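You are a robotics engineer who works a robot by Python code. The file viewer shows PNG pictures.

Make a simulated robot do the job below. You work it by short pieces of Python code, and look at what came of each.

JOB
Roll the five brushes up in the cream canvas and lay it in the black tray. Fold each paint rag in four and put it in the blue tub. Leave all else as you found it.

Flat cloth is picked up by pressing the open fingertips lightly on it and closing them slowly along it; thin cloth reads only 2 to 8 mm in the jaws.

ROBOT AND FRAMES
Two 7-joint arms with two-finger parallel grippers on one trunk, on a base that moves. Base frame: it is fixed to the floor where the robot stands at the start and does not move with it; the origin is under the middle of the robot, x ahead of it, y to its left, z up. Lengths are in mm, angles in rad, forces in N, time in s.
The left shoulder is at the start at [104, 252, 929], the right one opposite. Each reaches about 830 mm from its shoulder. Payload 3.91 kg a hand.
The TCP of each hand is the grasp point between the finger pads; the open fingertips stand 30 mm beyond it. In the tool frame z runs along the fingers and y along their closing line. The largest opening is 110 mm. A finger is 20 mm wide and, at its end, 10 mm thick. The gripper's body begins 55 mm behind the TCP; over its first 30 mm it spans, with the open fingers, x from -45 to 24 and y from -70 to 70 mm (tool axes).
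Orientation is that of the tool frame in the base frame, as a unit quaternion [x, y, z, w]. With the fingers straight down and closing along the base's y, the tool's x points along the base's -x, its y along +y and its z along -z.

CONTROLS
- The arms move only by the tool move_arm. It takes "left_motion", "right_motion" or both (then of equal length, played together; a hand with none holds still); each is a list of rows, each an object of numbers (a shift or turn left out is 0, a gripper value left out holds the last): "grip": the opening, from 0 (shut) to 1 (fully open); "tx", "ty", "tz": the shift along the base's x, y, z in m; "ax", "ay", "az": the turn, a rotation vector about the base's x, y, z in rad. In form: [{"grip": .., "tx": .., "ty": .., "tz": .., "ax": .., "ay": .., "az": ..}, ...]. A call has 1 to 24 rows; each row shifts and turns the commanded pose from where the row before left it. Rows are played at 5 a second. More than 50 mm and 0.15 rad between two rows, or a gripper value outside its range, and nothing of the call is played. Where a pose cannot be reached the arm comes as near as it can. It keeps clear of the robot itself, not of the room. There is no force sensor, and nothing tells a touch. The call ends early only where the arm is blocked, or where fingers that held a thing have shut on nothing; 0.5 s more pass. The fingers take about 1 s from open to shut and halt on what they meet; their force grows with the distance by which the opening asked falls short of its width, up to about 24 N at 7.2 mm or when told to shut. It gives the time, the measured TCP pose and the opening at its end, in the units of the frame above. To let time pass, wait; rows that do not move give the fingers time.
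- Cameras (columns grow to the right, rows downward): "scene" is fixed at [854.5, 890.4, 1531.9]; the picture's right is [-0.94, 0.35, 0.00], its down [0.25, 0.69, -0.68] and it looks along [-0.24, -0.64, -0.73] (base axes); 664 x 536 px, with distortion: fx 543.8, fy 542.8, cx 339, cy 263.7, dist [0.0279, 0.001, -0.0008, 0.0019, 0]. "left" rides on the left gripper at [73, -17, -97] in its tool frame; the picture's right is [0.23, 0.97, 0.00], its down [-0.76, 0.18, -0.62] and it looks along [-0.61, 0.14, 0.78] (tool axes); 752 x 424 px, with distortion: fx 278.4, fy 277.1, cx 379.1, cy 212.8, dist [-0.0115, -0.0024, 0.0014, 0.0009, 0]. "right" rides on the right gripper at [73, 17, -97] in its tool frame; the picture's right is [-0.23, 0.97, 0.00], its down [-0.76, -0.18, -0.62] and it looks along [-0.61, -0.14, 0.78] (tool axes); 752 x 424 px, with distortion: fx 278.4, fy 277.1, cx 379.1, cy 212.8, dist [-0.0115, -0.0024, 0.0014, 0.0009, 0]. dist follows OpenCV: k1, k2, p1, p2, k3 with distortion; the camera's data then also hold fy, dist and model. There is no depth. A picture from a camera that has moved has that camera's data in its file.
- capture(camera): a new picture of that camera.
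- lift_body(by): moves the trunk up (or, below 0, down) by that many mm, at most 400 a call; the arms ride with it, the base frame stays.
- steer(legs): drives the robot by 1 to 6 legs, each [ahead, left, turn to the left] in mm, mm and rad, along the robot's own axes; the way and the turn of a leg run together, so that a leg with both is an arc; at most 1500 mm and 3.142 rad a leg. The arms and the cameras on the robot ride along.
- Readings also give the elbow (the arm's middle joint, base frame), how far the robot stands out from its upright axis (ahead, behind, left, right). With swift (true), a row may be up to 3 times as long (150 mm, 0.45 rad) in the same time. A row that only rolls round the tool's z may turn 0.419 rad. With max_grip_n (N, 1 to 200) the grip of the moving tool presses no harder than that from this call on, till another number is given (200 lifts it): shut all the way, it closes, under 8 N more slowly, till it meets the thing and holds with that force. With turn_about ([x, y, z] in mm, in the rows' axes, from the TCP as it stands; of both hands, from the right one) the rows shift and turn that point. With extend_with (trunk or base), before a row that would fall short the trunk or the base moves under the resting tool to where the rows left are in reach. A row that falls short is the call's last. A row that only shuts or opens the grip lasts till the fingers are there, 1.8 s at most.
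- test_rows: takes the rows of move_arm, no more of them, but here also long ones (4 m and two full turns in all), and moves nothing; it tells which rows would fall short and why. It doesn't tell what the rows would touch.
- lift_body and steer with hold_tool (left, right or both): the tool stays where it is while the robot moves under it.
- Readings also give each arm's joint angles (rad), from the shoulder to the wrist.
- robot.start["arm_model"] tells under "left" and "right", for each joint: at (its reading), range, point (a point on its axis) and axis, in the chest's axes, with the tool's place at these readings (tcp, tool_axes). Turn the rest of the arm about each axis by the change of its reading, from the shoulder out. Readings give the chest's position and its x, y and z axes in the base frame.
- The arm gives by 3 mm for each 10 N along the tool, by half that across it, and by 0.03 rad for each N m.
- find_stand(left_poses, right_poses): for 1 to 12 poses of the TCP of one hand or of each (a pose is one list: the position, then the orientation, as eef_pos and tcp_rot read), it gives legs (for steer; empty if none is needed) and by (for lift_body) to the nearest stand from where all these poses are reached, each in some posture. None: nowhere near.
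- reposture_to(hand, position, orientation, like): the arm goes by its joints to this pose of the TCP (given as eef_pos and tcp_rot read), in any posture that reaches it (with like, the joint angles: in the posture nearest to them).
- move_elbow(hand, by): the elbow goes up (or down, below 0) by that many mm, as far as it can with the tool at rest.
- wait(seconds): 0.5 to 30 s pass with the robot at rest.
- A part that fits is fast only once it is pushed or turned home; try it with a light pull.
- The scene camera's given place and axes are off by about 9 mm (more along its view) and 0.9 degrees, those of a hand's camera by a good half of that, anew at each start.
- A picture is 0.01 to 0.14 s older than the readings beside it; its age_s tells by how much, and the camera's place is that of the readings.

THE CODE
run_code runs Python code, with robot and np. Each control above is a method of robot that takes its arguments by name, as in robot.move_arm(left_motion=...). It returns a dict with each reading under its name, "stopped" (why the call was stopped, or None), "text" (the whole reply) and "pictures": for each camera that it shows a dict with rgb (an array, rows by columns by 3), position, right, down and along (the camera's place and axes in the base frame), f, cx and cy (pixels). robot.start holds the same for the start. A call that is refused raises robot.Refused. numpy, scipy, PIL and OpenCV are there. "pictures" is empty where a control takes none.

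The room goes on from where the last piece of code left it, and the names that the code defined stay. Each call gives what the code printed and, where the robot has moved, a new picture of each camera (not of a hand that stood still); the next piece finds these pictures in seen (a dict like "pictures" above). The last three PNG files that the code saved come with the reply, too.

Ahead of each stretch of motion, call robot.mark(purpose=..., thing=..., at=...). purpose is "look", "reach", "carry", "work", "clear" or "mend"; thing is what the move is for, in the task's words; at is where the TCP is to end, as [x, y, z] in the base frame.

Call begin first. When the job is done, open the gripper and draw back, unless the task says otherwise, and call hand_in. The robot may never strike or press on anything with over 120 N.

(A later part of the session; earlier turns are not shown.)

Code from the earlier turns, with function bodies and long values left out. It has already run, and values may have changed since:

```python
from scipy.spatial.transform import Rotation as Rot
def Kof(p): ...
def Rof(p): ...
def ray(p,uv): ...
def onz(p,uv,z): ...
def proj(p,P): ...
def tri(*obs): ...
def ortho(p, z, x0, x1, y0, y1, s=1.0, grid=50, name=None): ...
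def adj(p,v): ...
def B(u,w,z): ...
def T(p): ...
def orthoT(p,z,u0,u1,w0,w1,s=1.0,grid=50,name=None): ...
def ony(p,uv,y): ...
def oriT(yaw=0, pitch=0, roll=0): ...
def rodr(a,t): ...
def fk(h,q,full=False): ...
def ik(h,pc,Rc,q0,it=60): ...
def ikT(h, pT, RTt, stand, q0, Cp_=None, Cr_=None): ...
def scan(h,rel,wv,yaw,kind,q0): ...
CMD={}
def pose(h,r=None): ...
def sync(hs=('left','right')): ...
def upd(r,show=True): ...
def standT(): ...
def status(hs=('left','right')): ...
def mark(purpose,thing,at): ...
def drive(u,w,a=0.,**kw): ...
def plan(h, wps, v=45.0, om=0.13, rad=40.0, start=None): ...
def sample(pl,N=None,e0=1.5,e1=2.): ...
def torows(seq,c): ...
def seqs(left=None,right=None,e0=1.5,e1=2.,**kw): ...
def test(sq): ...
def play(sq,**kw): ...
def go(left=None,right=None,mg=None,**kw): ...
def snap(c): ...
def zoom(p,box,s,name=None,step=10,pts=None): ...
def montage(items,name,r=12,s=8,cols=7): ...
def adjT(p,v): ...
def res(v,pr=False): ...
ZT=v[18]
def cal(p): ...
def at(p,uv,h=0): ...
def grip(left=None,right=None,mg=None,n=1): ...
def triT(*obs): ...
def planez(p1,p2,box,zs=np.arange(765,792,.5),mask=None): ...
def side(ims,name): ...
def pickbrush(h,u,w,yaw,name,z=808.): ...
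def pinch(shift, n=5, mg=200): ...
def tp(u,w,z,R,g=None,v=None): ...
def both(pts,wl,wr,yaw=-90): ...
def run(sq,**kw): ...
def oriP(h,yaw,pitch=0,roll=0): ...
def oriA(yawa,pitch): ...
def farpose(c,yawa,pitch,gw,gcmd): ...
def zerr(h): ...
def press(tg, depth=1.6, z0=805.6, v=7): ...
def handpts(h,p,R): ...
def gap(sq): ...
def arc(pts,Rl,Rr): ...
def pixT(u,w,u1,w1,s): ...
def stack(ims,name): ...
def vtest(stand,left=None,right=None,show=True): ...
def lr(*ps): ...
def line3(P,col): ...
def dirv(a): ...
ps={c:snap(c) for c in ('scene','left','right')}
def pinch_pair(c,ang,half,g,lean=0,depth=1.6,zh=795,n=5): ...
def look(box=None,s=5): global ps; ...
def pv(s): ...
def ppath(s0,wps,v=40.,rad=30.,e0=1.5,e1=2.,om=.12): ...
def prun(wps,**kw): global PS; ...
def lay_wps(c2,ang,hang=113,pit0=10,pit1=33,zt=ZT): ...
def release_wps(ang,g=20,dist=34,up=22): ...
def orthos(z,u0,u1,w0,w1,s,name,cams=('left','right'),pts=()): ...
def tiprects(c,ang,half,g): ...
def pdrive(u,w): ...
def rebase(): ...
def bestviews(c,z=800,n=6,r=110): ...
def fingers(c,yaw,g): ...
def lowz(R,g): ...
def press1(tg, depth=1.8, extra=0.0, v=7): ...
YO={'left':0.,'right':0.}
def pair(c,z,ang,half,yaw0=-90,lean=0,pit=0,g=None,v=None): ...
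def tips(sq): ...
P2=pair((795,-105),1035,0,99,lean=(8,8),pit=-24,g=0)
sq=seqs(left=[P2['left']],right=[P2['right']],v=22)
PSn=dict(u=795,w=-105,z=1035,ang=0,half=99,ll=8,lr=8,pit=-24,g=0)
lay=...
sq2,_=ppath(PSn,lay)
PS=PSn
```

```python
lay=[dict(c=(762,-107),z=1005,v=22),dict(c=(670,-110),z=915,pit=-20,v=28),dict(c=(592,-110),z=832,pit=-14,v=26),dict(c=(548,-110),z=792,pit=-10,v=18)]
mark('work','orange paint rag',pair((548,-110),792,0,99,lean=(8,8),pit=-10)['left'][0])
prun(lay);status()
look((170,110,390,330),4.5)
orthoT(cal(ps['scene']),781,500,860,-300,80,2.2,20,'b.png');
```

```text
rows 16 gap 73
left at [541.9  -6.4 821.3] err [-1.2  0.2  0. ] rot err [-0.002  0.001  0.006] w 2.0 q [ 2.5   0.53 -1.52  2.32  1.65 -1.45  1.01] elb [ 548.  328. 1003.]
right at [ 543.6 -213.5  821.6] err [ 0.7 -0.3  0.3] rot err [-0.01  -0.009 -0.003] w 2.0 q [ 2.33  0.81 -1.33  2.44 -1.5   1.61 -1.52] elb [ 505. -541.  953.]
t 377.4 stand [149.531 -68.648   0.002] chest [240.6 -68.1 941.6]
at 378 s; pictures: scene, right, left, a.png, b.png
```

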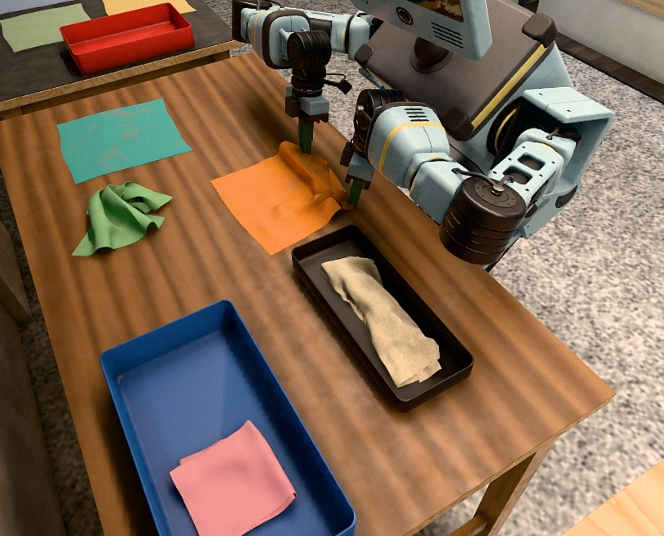

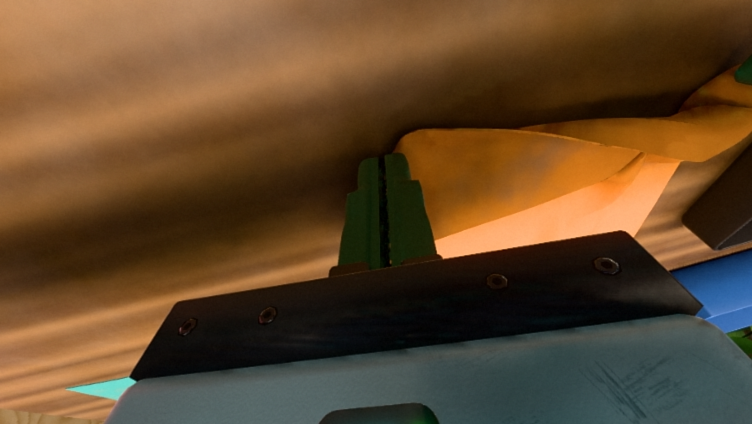

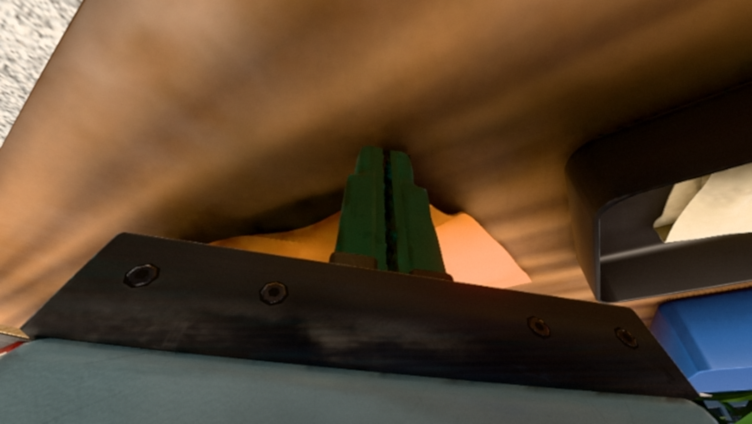

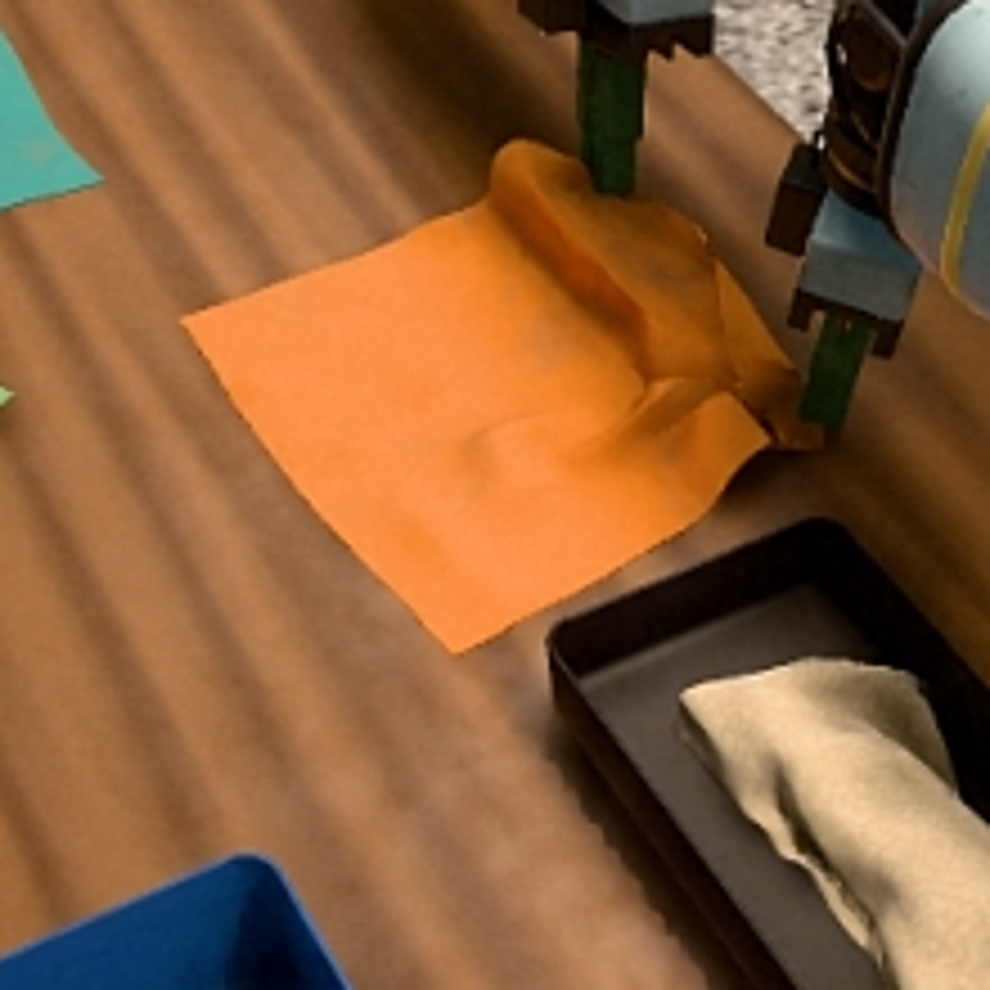

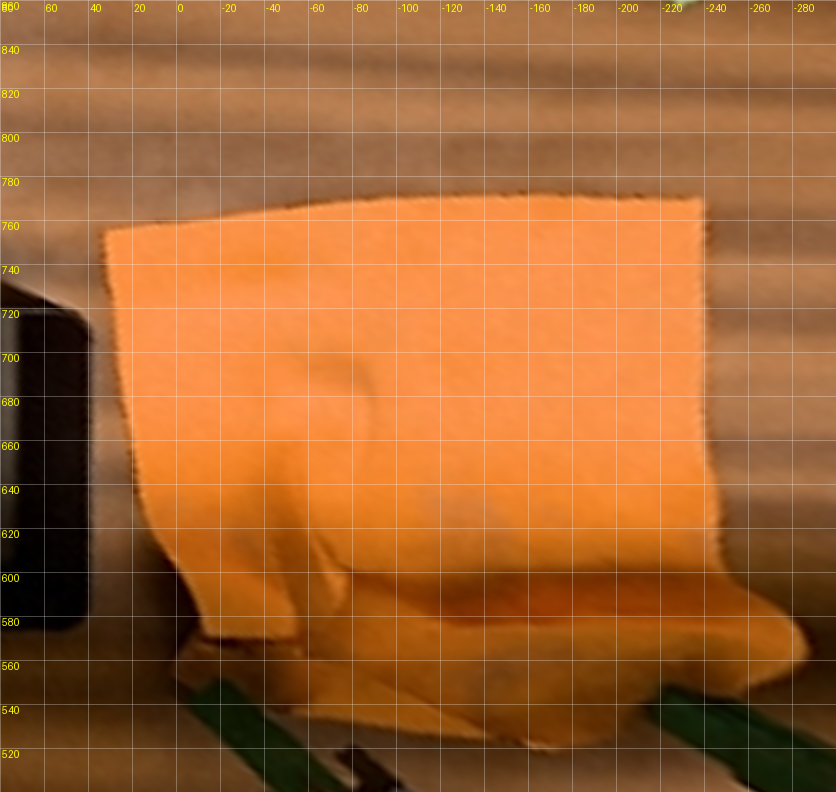

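```python
PS['g']=2
mark('clear','orange paint rag',pair((545,-110),850,0,125,lean=(6,6),pit=-6)['left'][0])
prun([dict(g=22,z=793,v=1),dict(c=(538,-110),half=108,z=812,pit=-8,v=12)],rad=4,e0=1,e1=1)
YO['left']=0.;YO['right']=0.
P2=pair((610,-110),875,0,125,g=38)
sq=seqs(left=[P2['left']],right=[P2['right']],v=30);print(gap(sq));run(sq);status()
PS=dict(u=610,w=-110,z=875,ang=0,half=125,ll=0,lr=0,pit=0,g=38)
look((170,110,390,330),4.5)
orthos(781,480,820,-300,80,1.9,'b.png')
```

```text
rows 6 gap 73
90
left at [609.2  15.6 904.9] err [-1.1  0.6 -0.1] rot err [ 0.002 -0.006 -0.   ] w 37.4 q [ 2.54  0.47 -1.39  1.88  1.92 -1.79 -0.1 ] elb [ 552.  308. 1020.]
right at [ 610.5 -235.3  905.7] err [ 0.4 -0.3  0.7] rot err [-0.011  0.005 -0.008] w 37.0 q [ 2.57  0.71 -1.41  1.98 -1.2   1.81 -0.23] elb [ 514. -515. 1016.]
t 388.1 stand [149.531 -68.648   0.002] chest [240.6 -68.2 941.5]
at 388 s; pictures: scene, right, left, a.png, b.png
```

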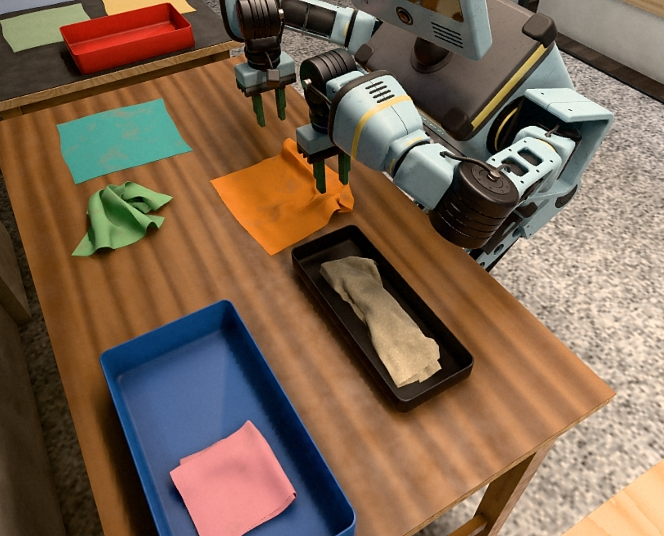

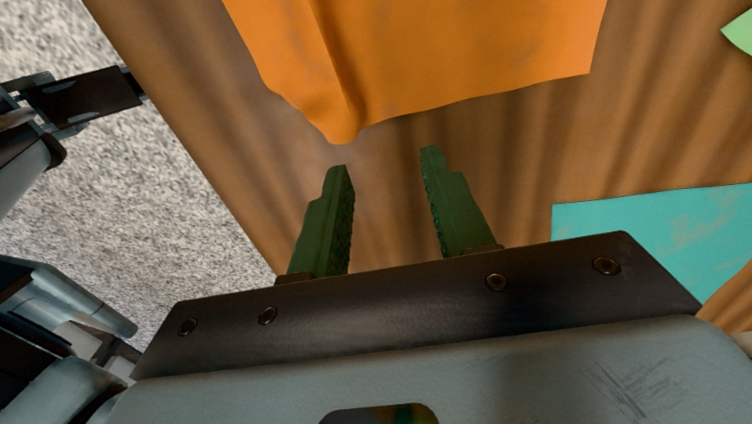

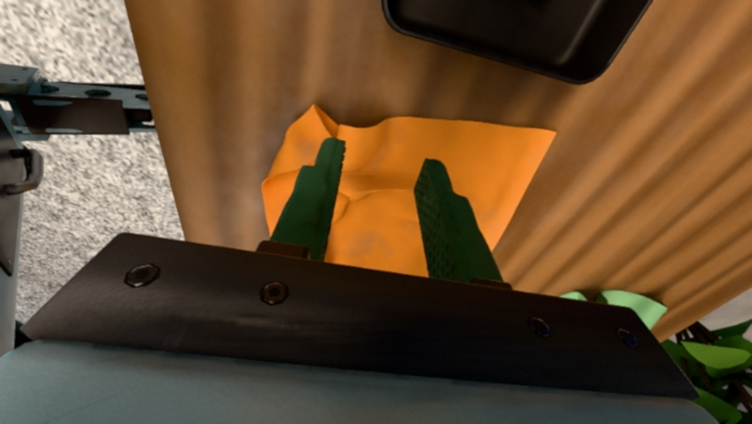

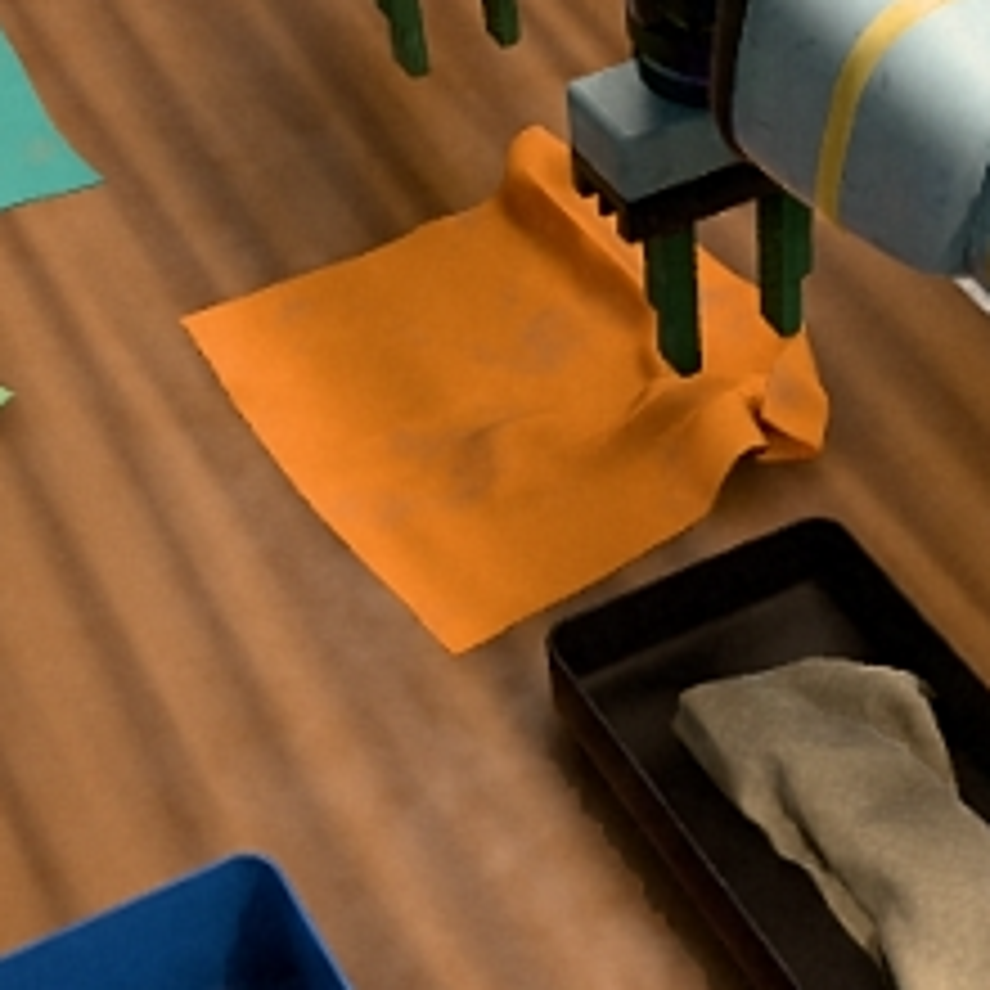

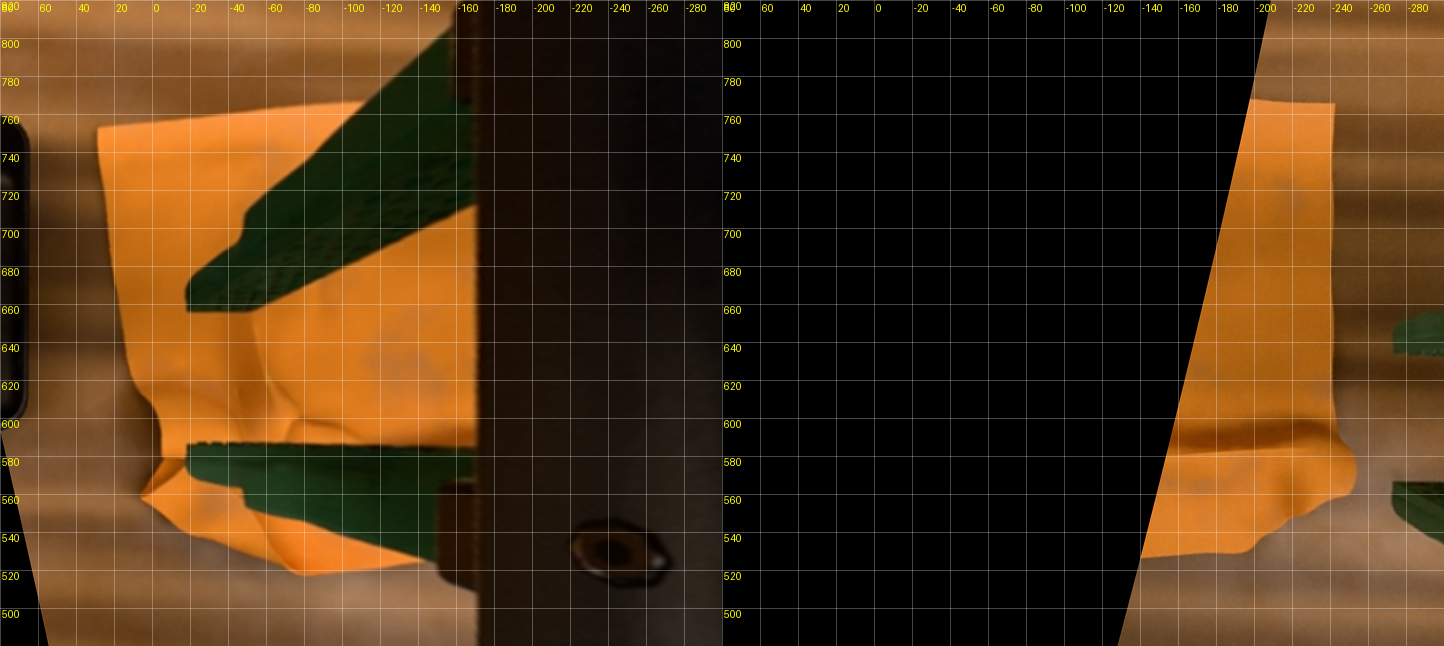

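```python
zoom(ps['left'],(240,80,440,280),5,'a.png',step=0);zoom(ps['right'],(200,0,420,170),5,'b.png',step=0);zoom(ps['scene'],(270,125,370,230),10,'c.png',step=0);
```

```text
at 388 s; pictures: a.png, b.png, c.png
```

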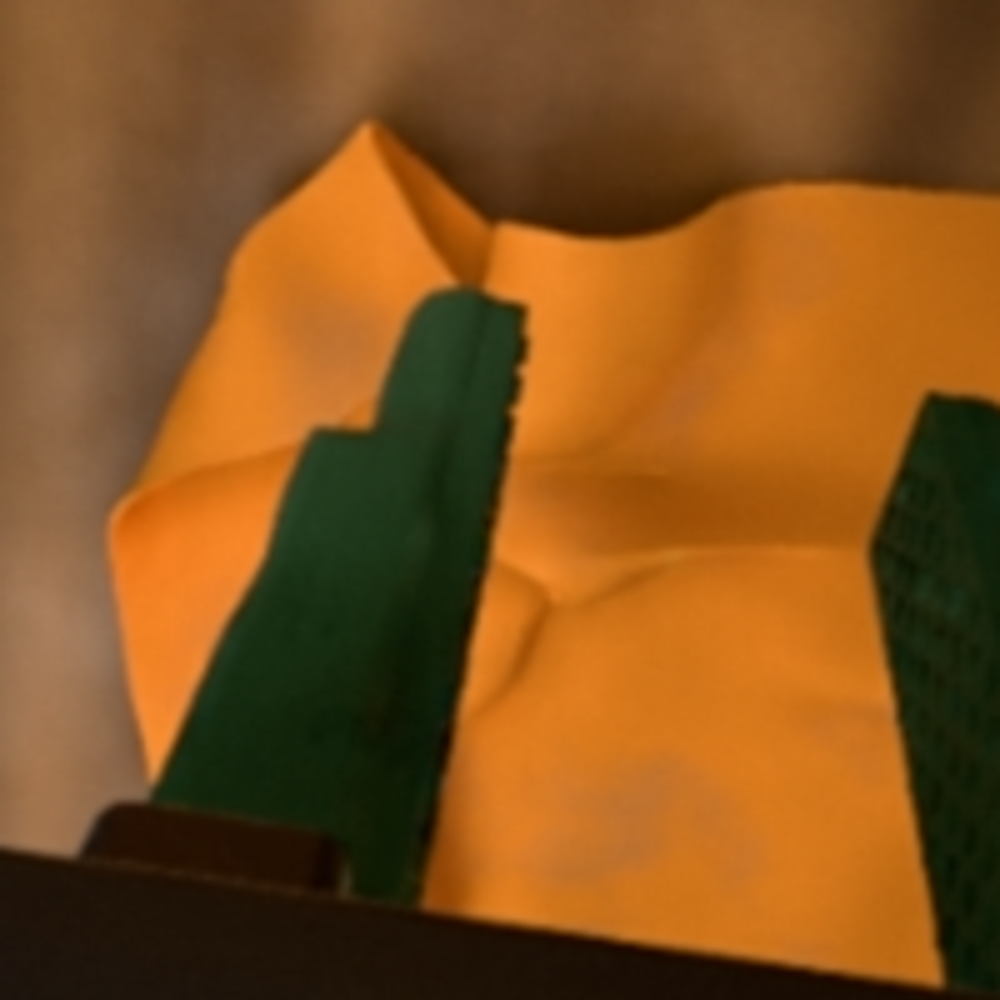

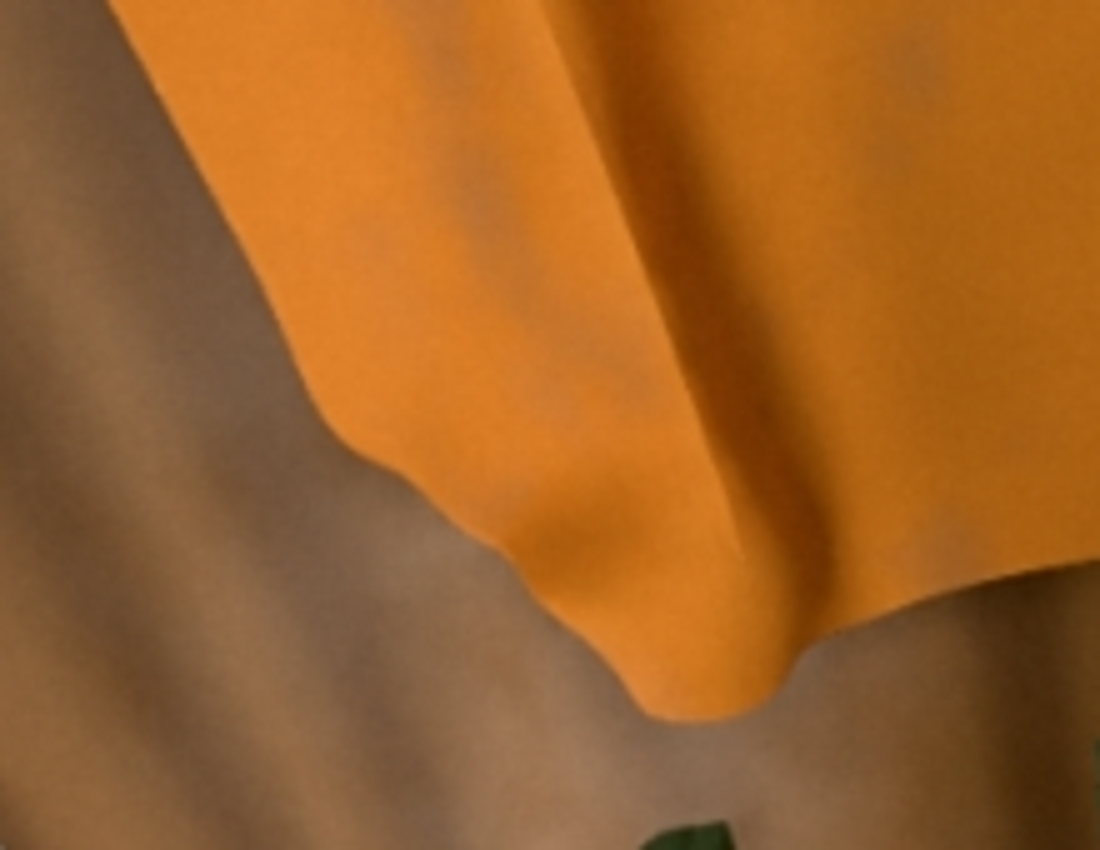

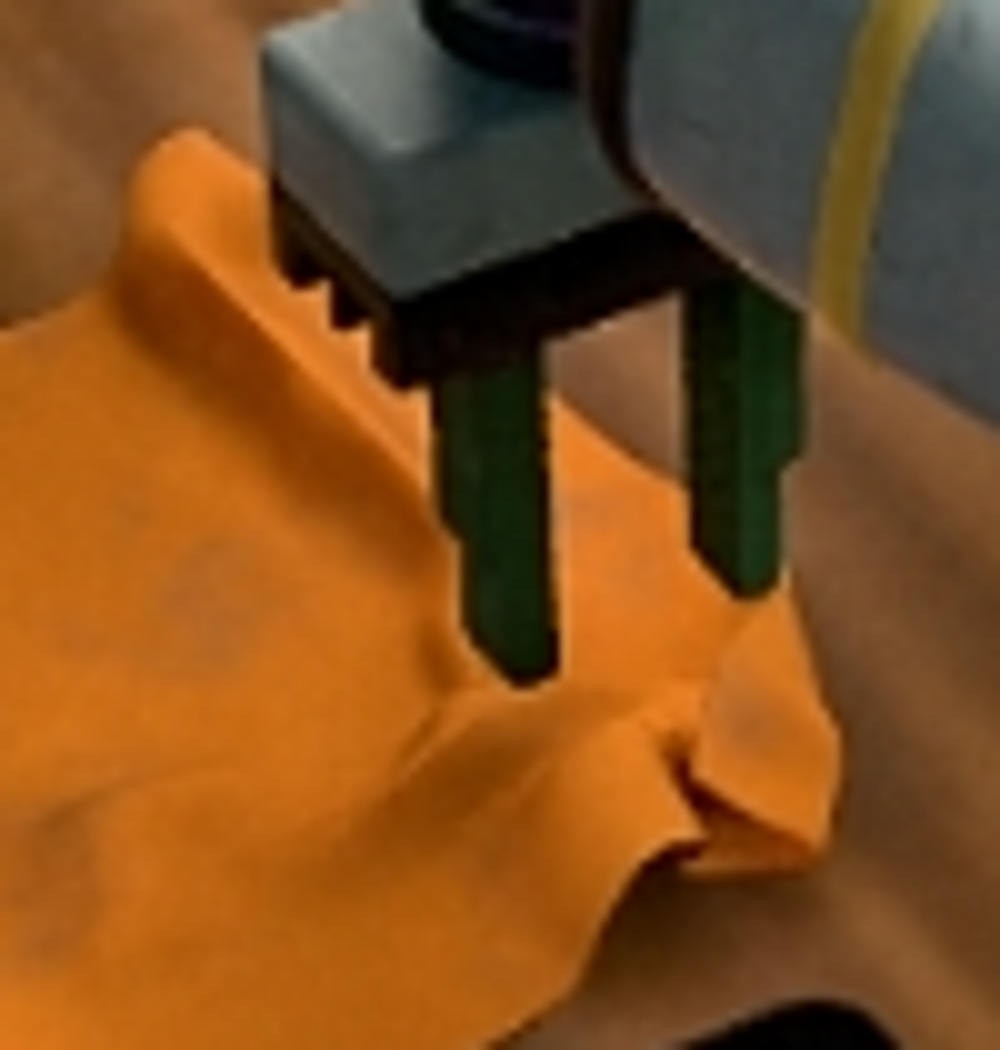

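```python
BOX={'tray':(596,735,72,429,818),'tub':(875,1086,136,536,840)}
def clear(sq):
    o={}
    for h,s in sq.items():
        for p,R,g in s:
            P=handpts(h,p,R);o['table']=min(o.get('table',1e9),P[:,2].min()-ZT)
            for k,(a,b,c_,d_,z) in BOX.items():
                dd=np.linalg.norm(np.stack([np.maximum(0,np.maximum(a-P[:,0],P[:,0]-b)),np.maximum(0,np.maximum(c_-P[:,1],P[:,1]-d_)),np.maximum(0,P[:,2]-z)],1),axis=1).min()
                o[k]=min(o.get(k,1e9),dd)
    return {k:round(float(v)) for k,v in o.items()}
def rel_wps(c,ang,half,z,pit):
    d=dirv(ang);c=np.array(c,float)
    return [dict(g=20,z=z+2,v=1),dict(c=c+10*d,half=half+19,z=z+14,pit=pit-9,v=14),dict(c=c-5*d,half=half+14,z=850,pit=12,g=30,v=30)]
S0=dict(u=630,w=-114.5,z=778,ang=2.4,half=117.5,ll=0,lr=0,pit=0,g=0)
for c2,ang in (((625,-160),42),((615,-165),45),((635,-160),40)):
    c2=np.array(c2,float);LW=lay_wps(c2,ang,hang=116,pit1=30)
    sq,cur=ppath(S0,[dict(z=921,v=28)]+LW+rel_wps(LW[-1]['c'],ang,117.5,LW[-1]['z'],30)+[dict(c=c2,ang=ang-45,half=92,ll=6,lr=11,pit=2),dict(c=c2,ang=ang-90,half=51,z=815,ll=10,lr=19,pit=0),dict(z=780),dict(z=915),dict(c=(720,-70),ang=0,z=972,pit=-12)])
    print(len(sq['left']),gap(sq),clear(sq),test(sq)[:300])
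```

```text
58 39 {'table': 52, 'tray': 25, 'tub': 205} every row is in reach
58 39 {'table': 52, 'tray': 29, 'tub': 212} every row is in reach
58 39 {'table': 52, 'tray': 26, 'tub': 194} every row is in reach
at 388 s; pictures: scene
```

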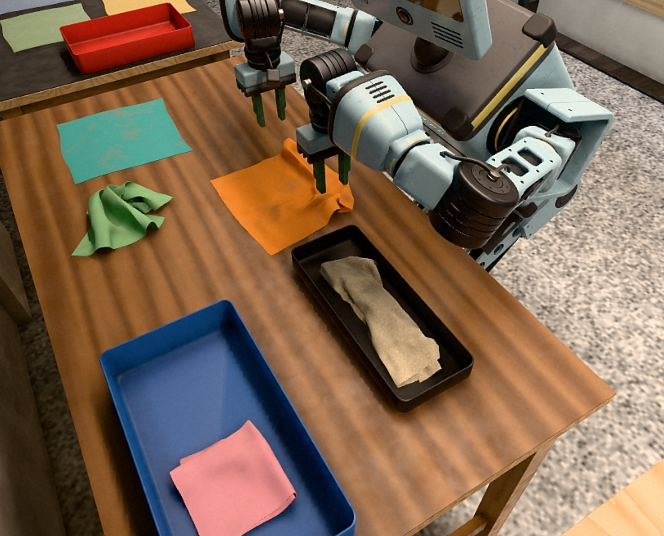

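```python
mark('reach','orange paint rag',(626,1,807))
pinch_pair((630.5,-115.5),2.2,116.5,36,zh=800)
PS=dict(u=630.5,w=-115.5,z=778,ang=2.2,half=116.5,ll=0,lr=0,pit=0,g=0)
look((170,110,390,330),4.5);
```

```text
give {'left': np.float64(2.6), 'right': np.float64(1.8)} z {'left': np.float64(808.4), 'right': np.float64(808.0)}
left at [624.7   1.3 808.5] err [-1.6  0.4  2.5] rot err [-0.005 -0.009  0.005] w 0.0 q [ 2.39  0.46 -1.5   1.92  1.72 -1.64 -0.06] elb [565. 303. 970.]
right at [ 635.2 -232.7  808.2] err [ 0.2 -0.7  2.2] rot err [-0.014  0.005 -0.006] w 0.0 q [ 2.4   0.72 -1.52  2.   -1.41  1.67 -0.31] elb [ 524. -516.  967.]
t 398.1 stand [149.531 -68.648   0.002] chest [240.1 -68.3 941.5]
at 398 s; pictures: scene, right, left, a.png
```

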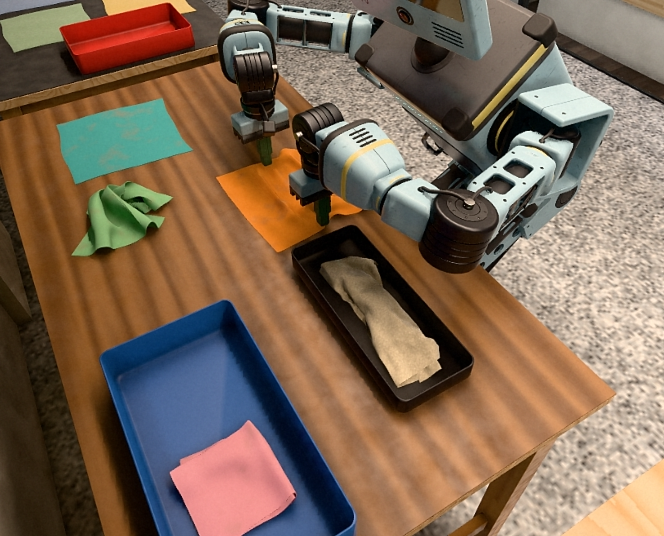

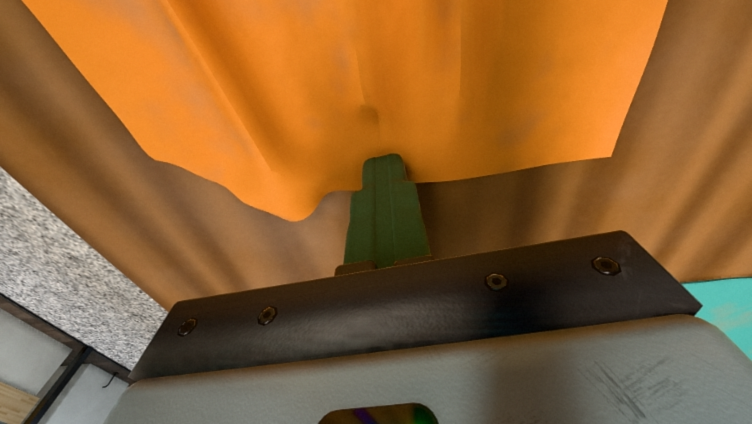

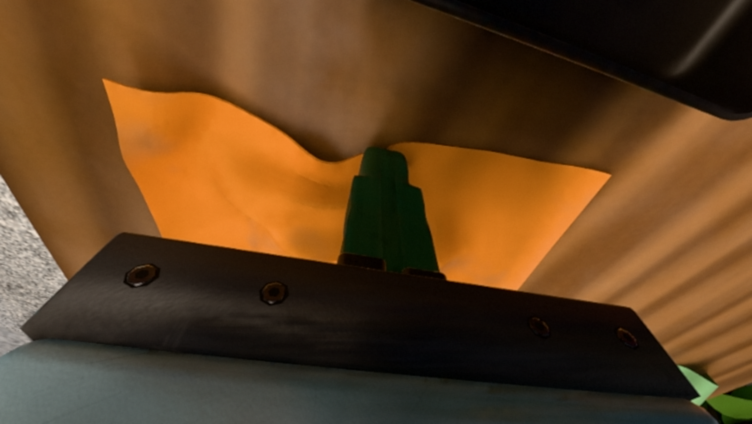

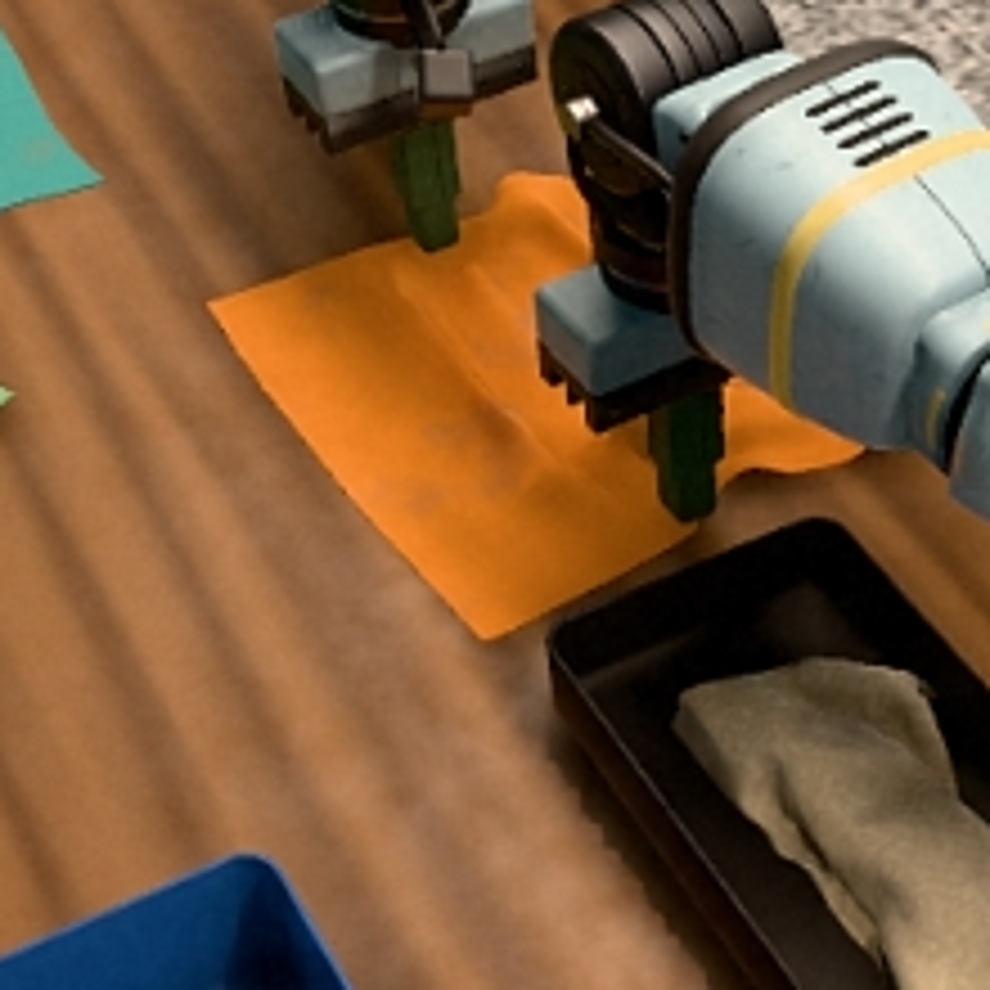

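```python
mark('mend','orange paint rag',(620,3,807))
P2=pair((622,-114),835,2,121,g=50)
run(seqs(left=[(CMD['left'][0]+[0,0,12],None,2,10),P2['left']],right=[(CMD['right'][0]+[0,0,12],None,2,10),P2['right']],v=25,rad=5));status()
look((170,110,390,330),4.5)
orthos(779,460,800,-300,80,1.9,'b.png')
orthoT(cal(ps['scene']),779,460,800,-300,80,2.2,20,'c.png');
```

```text
left at [616.5   7.9 864.8] err [-1.6  1.  -0.2] rot err [ 0.001 -0.001  0.009] w 49.7 q [ 2.49  0.46 -1.44  1.9   1.85 -1.72 -0.06] elb [ 559.  305. 1001.]
right at [ 626.5 -235.8  866.6] err [ 0.3 -0.9  1.6] rot err [-0.005  0.002 -0.004] w 50.0 q [ 2.5   0.72 -1.46  1.98 -1.29  1.75 -0.3 ] elb [ 518. -516.  995.]
t 399.7 stand [149.531 -68.648   0.002] chest [240.9 -68.4 941.4]
at 400 s; pictures: scene, right, left, a.png, b.png, c.png
```

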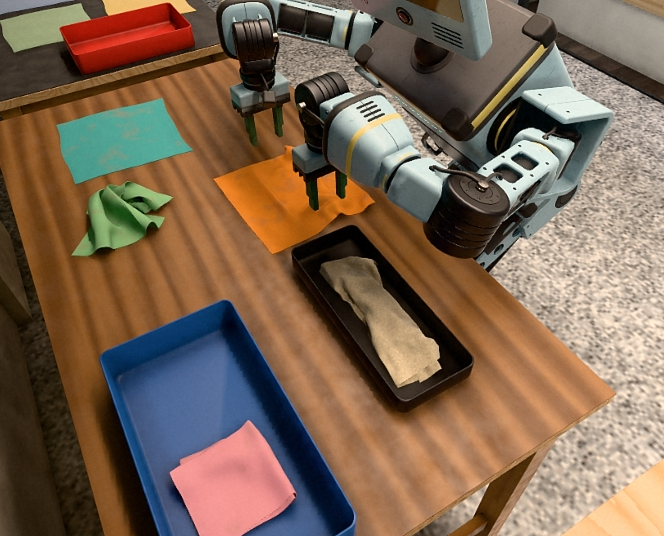

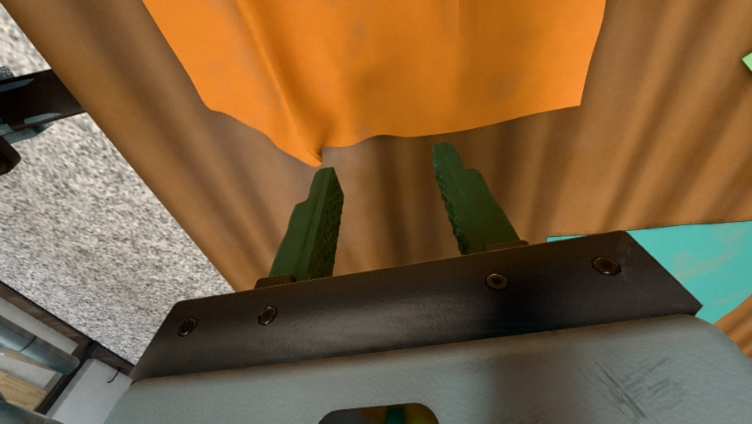

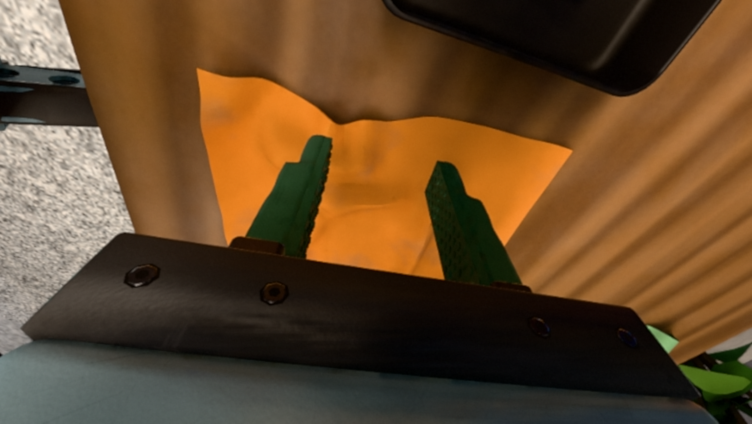

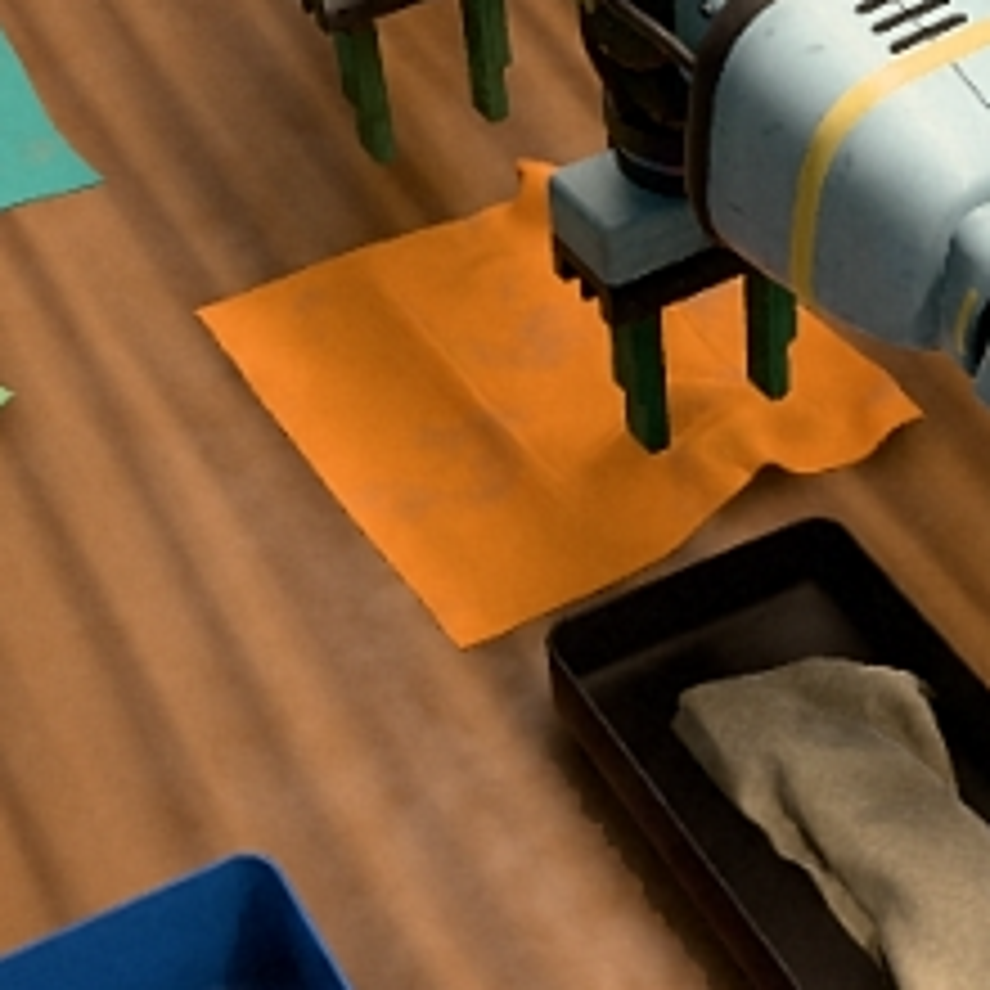

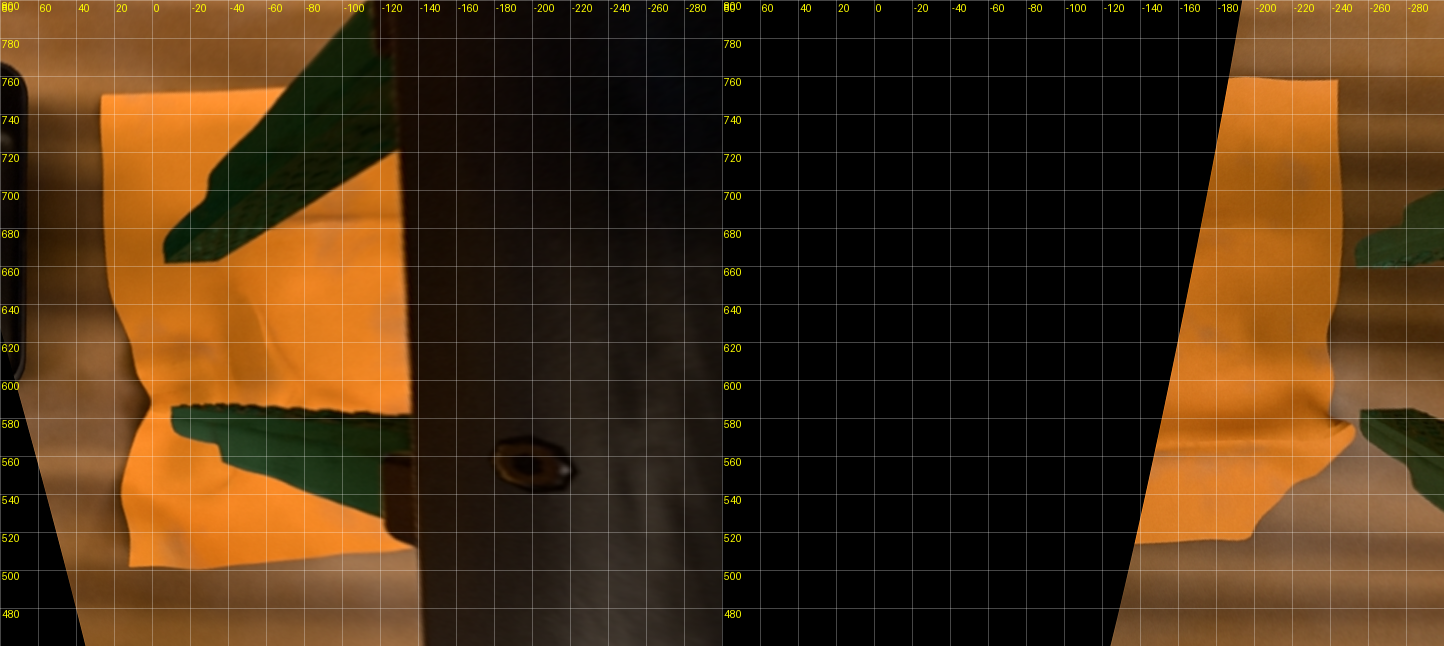

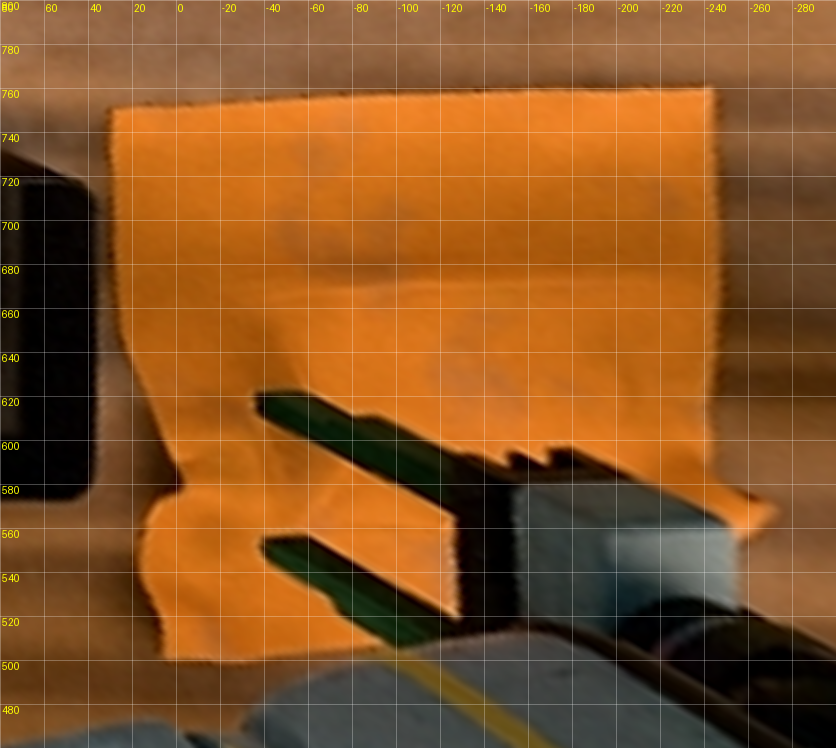

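```python
def roterr(h): return Rot.from_matrix(pose(h)[1]@CMD[h][1].T).as_rotvec()
def pinch_pair(c,ang,half,g,lean=0,depth=2.8,zh=795,n=6,extra=0.,close=True):
    P=pair(c,zh,ang,half,lean=lean,g=g);Q=pair(c,777.5,ang,half,lean=lean,g=g)
    run(seqs(left=[P['left']],right=[P['right']],v=30))
    ll=lean if np.ndim(lean) else (lean,lean)
    base={h:np.clip(zerr(h),-.5,2.) for h in Q};r0={h:roterr(h) for h in Q}
    z0={h:Q[h][0][2]+3*np.sin(np.radians(l))+.8-depth-base[h]+extra for h,l in zip(('left','right'),ll)}
    run(seqs(**{h:[((Q[h][0][0],Q[h][0][1],z0[h]),None,None)] for h in Q},v=7))
    for k in range(3):
        d={h:zerr(h)-base[h] for h in Q};print('give',{h:round(float(x),1) for h,x in d.items()},'z',{h:round(float(pose(h)[0][2]),1) for h in Q},'tilt',{h:round(float((roterr(h)-r0[h])@CMD[h][1][:,0]),4) for h in Q})
        todo={h:x for h,x in d.items() if x<depth*.7 or x>depth+2.2}
        if not todo: break
        play({h:[[CMD[h][0]+[0,0,x-depth],CMD[h][1],CMD[h][2]]] for h,x in todo.items()})
    if close: pinch({h:(0,0,0) for h in Q},n=n);status()
pinch_pair((624.5,-114),1.7,116,52,zh=805,n=7)
PS=dict(u=624.5,w=-114,z=778,ang=1.7,half=116,ll=0,lr=0,pit=0,g=0)
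look((170,110,390,330),4.5);
```

```text
give {'left': 2.9, 'right': 2.7} z {'left': 808.4, 'right': 808.2} tilt {'left': -0.0016, 'right': 0.0013}
left at [619.4   2.8 808.6] err [-2.   0.8  2.6] rot err [-0.005 -0.004  0.003] w 3.1 q [ 2.4   0.46 -1.51  1.93  1.73 -1.63 -0.06] elb [564. 305. 973.]
right at [ 628.2 -230.2  808.4] err [ 0.2 -0.3  3.7] rot err [-0.005  0.004 -0.006] w 7.6 q [ 2.41  0.72 -1.53  2.02 -1.41  1.65 -0.28] elb [ 523. -517.  970.]
t 410.4 stand [149.531 -68.648   0.002] chest [240.1 -68.1 942.3]
at 410 s; pictures: scene, right, left, a.png
```

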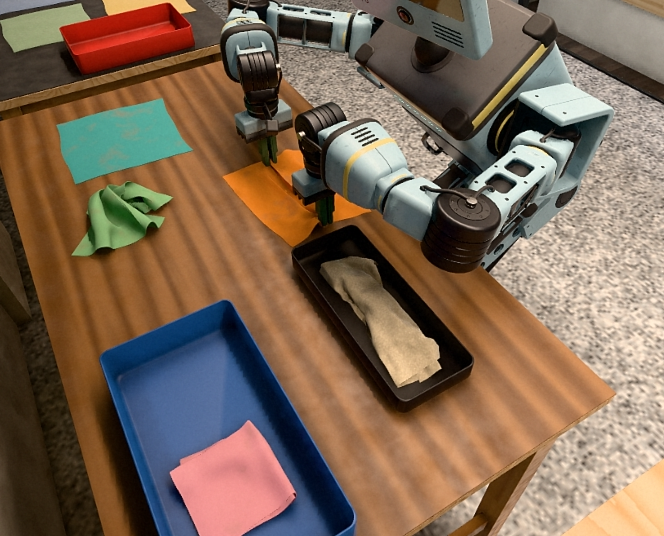

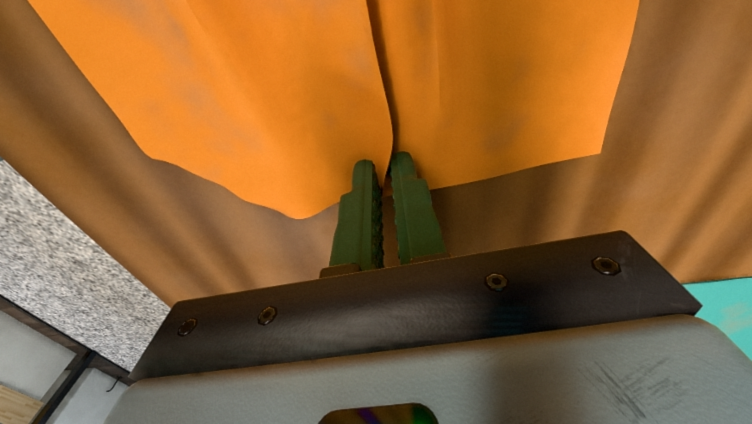

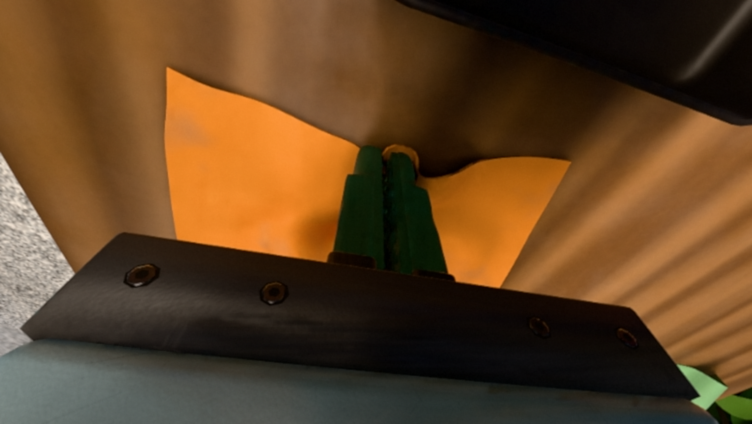

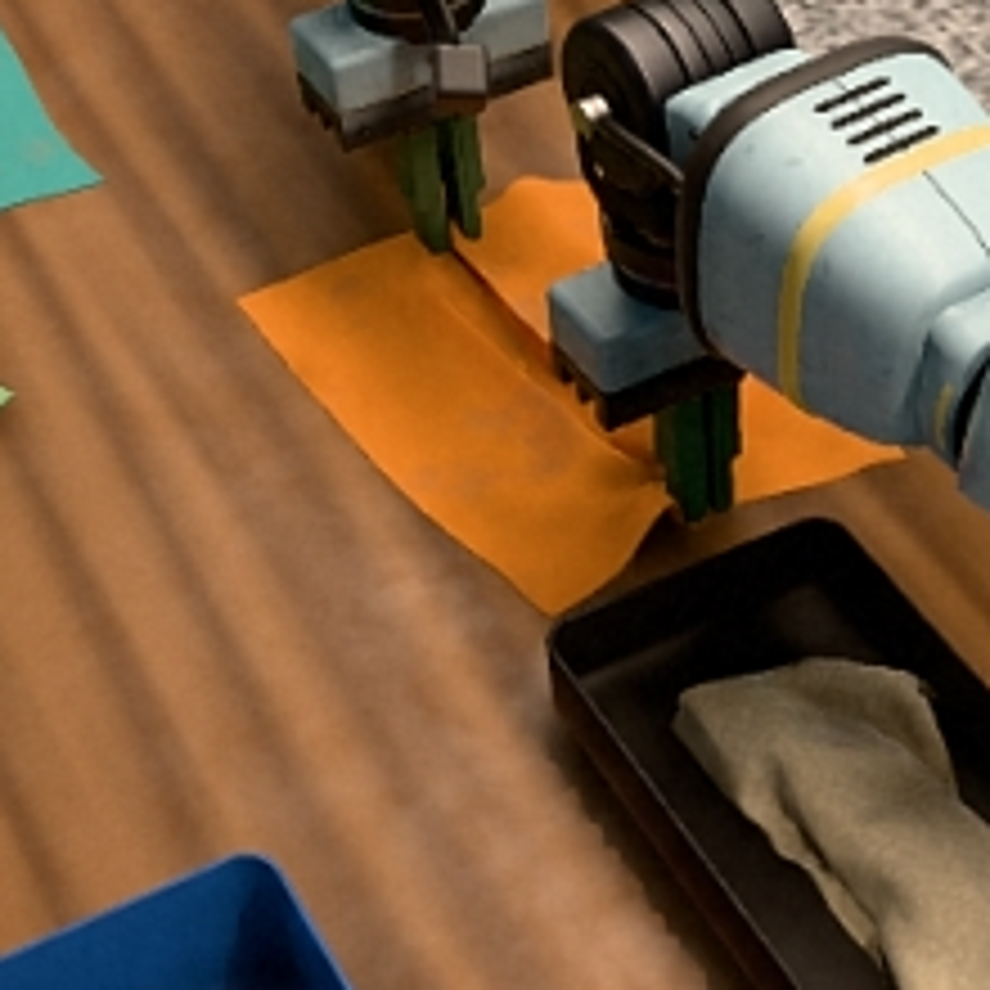

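```python
print('left near',at(ps['left'],(166.5,68),1),'left far',at(ps['left'],(571,161),1),'right far',at(ps['right'],(602,153),1))
c2=np.array([625,-160.]);ang=42;LW=lay_wps(c2,ang,hang=112,pit1=30)
mark('work','orange paint rag',pair(LW[-1]['c'],790,ang,119,pit=30)['left'][0])
prun([dict(z=921,half=118,v=26),LW[0]]);status()
look((200,70,420,290),4.5);
```

```text
left near [522.8  23.6 778.4] left far [709.6  29.6 778.4] right far [ 739.8 -241.8  778.4]
rows 13 gap 95
left at [ 486.3 -124.7  936.7] err [-1.4  0.1 -0.2] rot err [ 0.005 -0.004  0.   ] w 3.1 q [ 2.68  0.13 -1.35  1.87  2.15 -1.54  0.98] elb [ 557.  199. 1073.]
right at [ 646.3 -301.6  937.8] err [ 0.9 -1.3  0.8] rot err [-0.009 -0.005 -0.   ] w 2.7 q [ 2.66  0.73 -1.51  1.74 -1.16  2.01 -1.22] elb [ 503. -521. 1034.]
t 413.5 stand [149.531 -68.648   0.002] chest [240.6 -68.3 942.6]
at 414 s; pictures: scene, right, left, a.png
```

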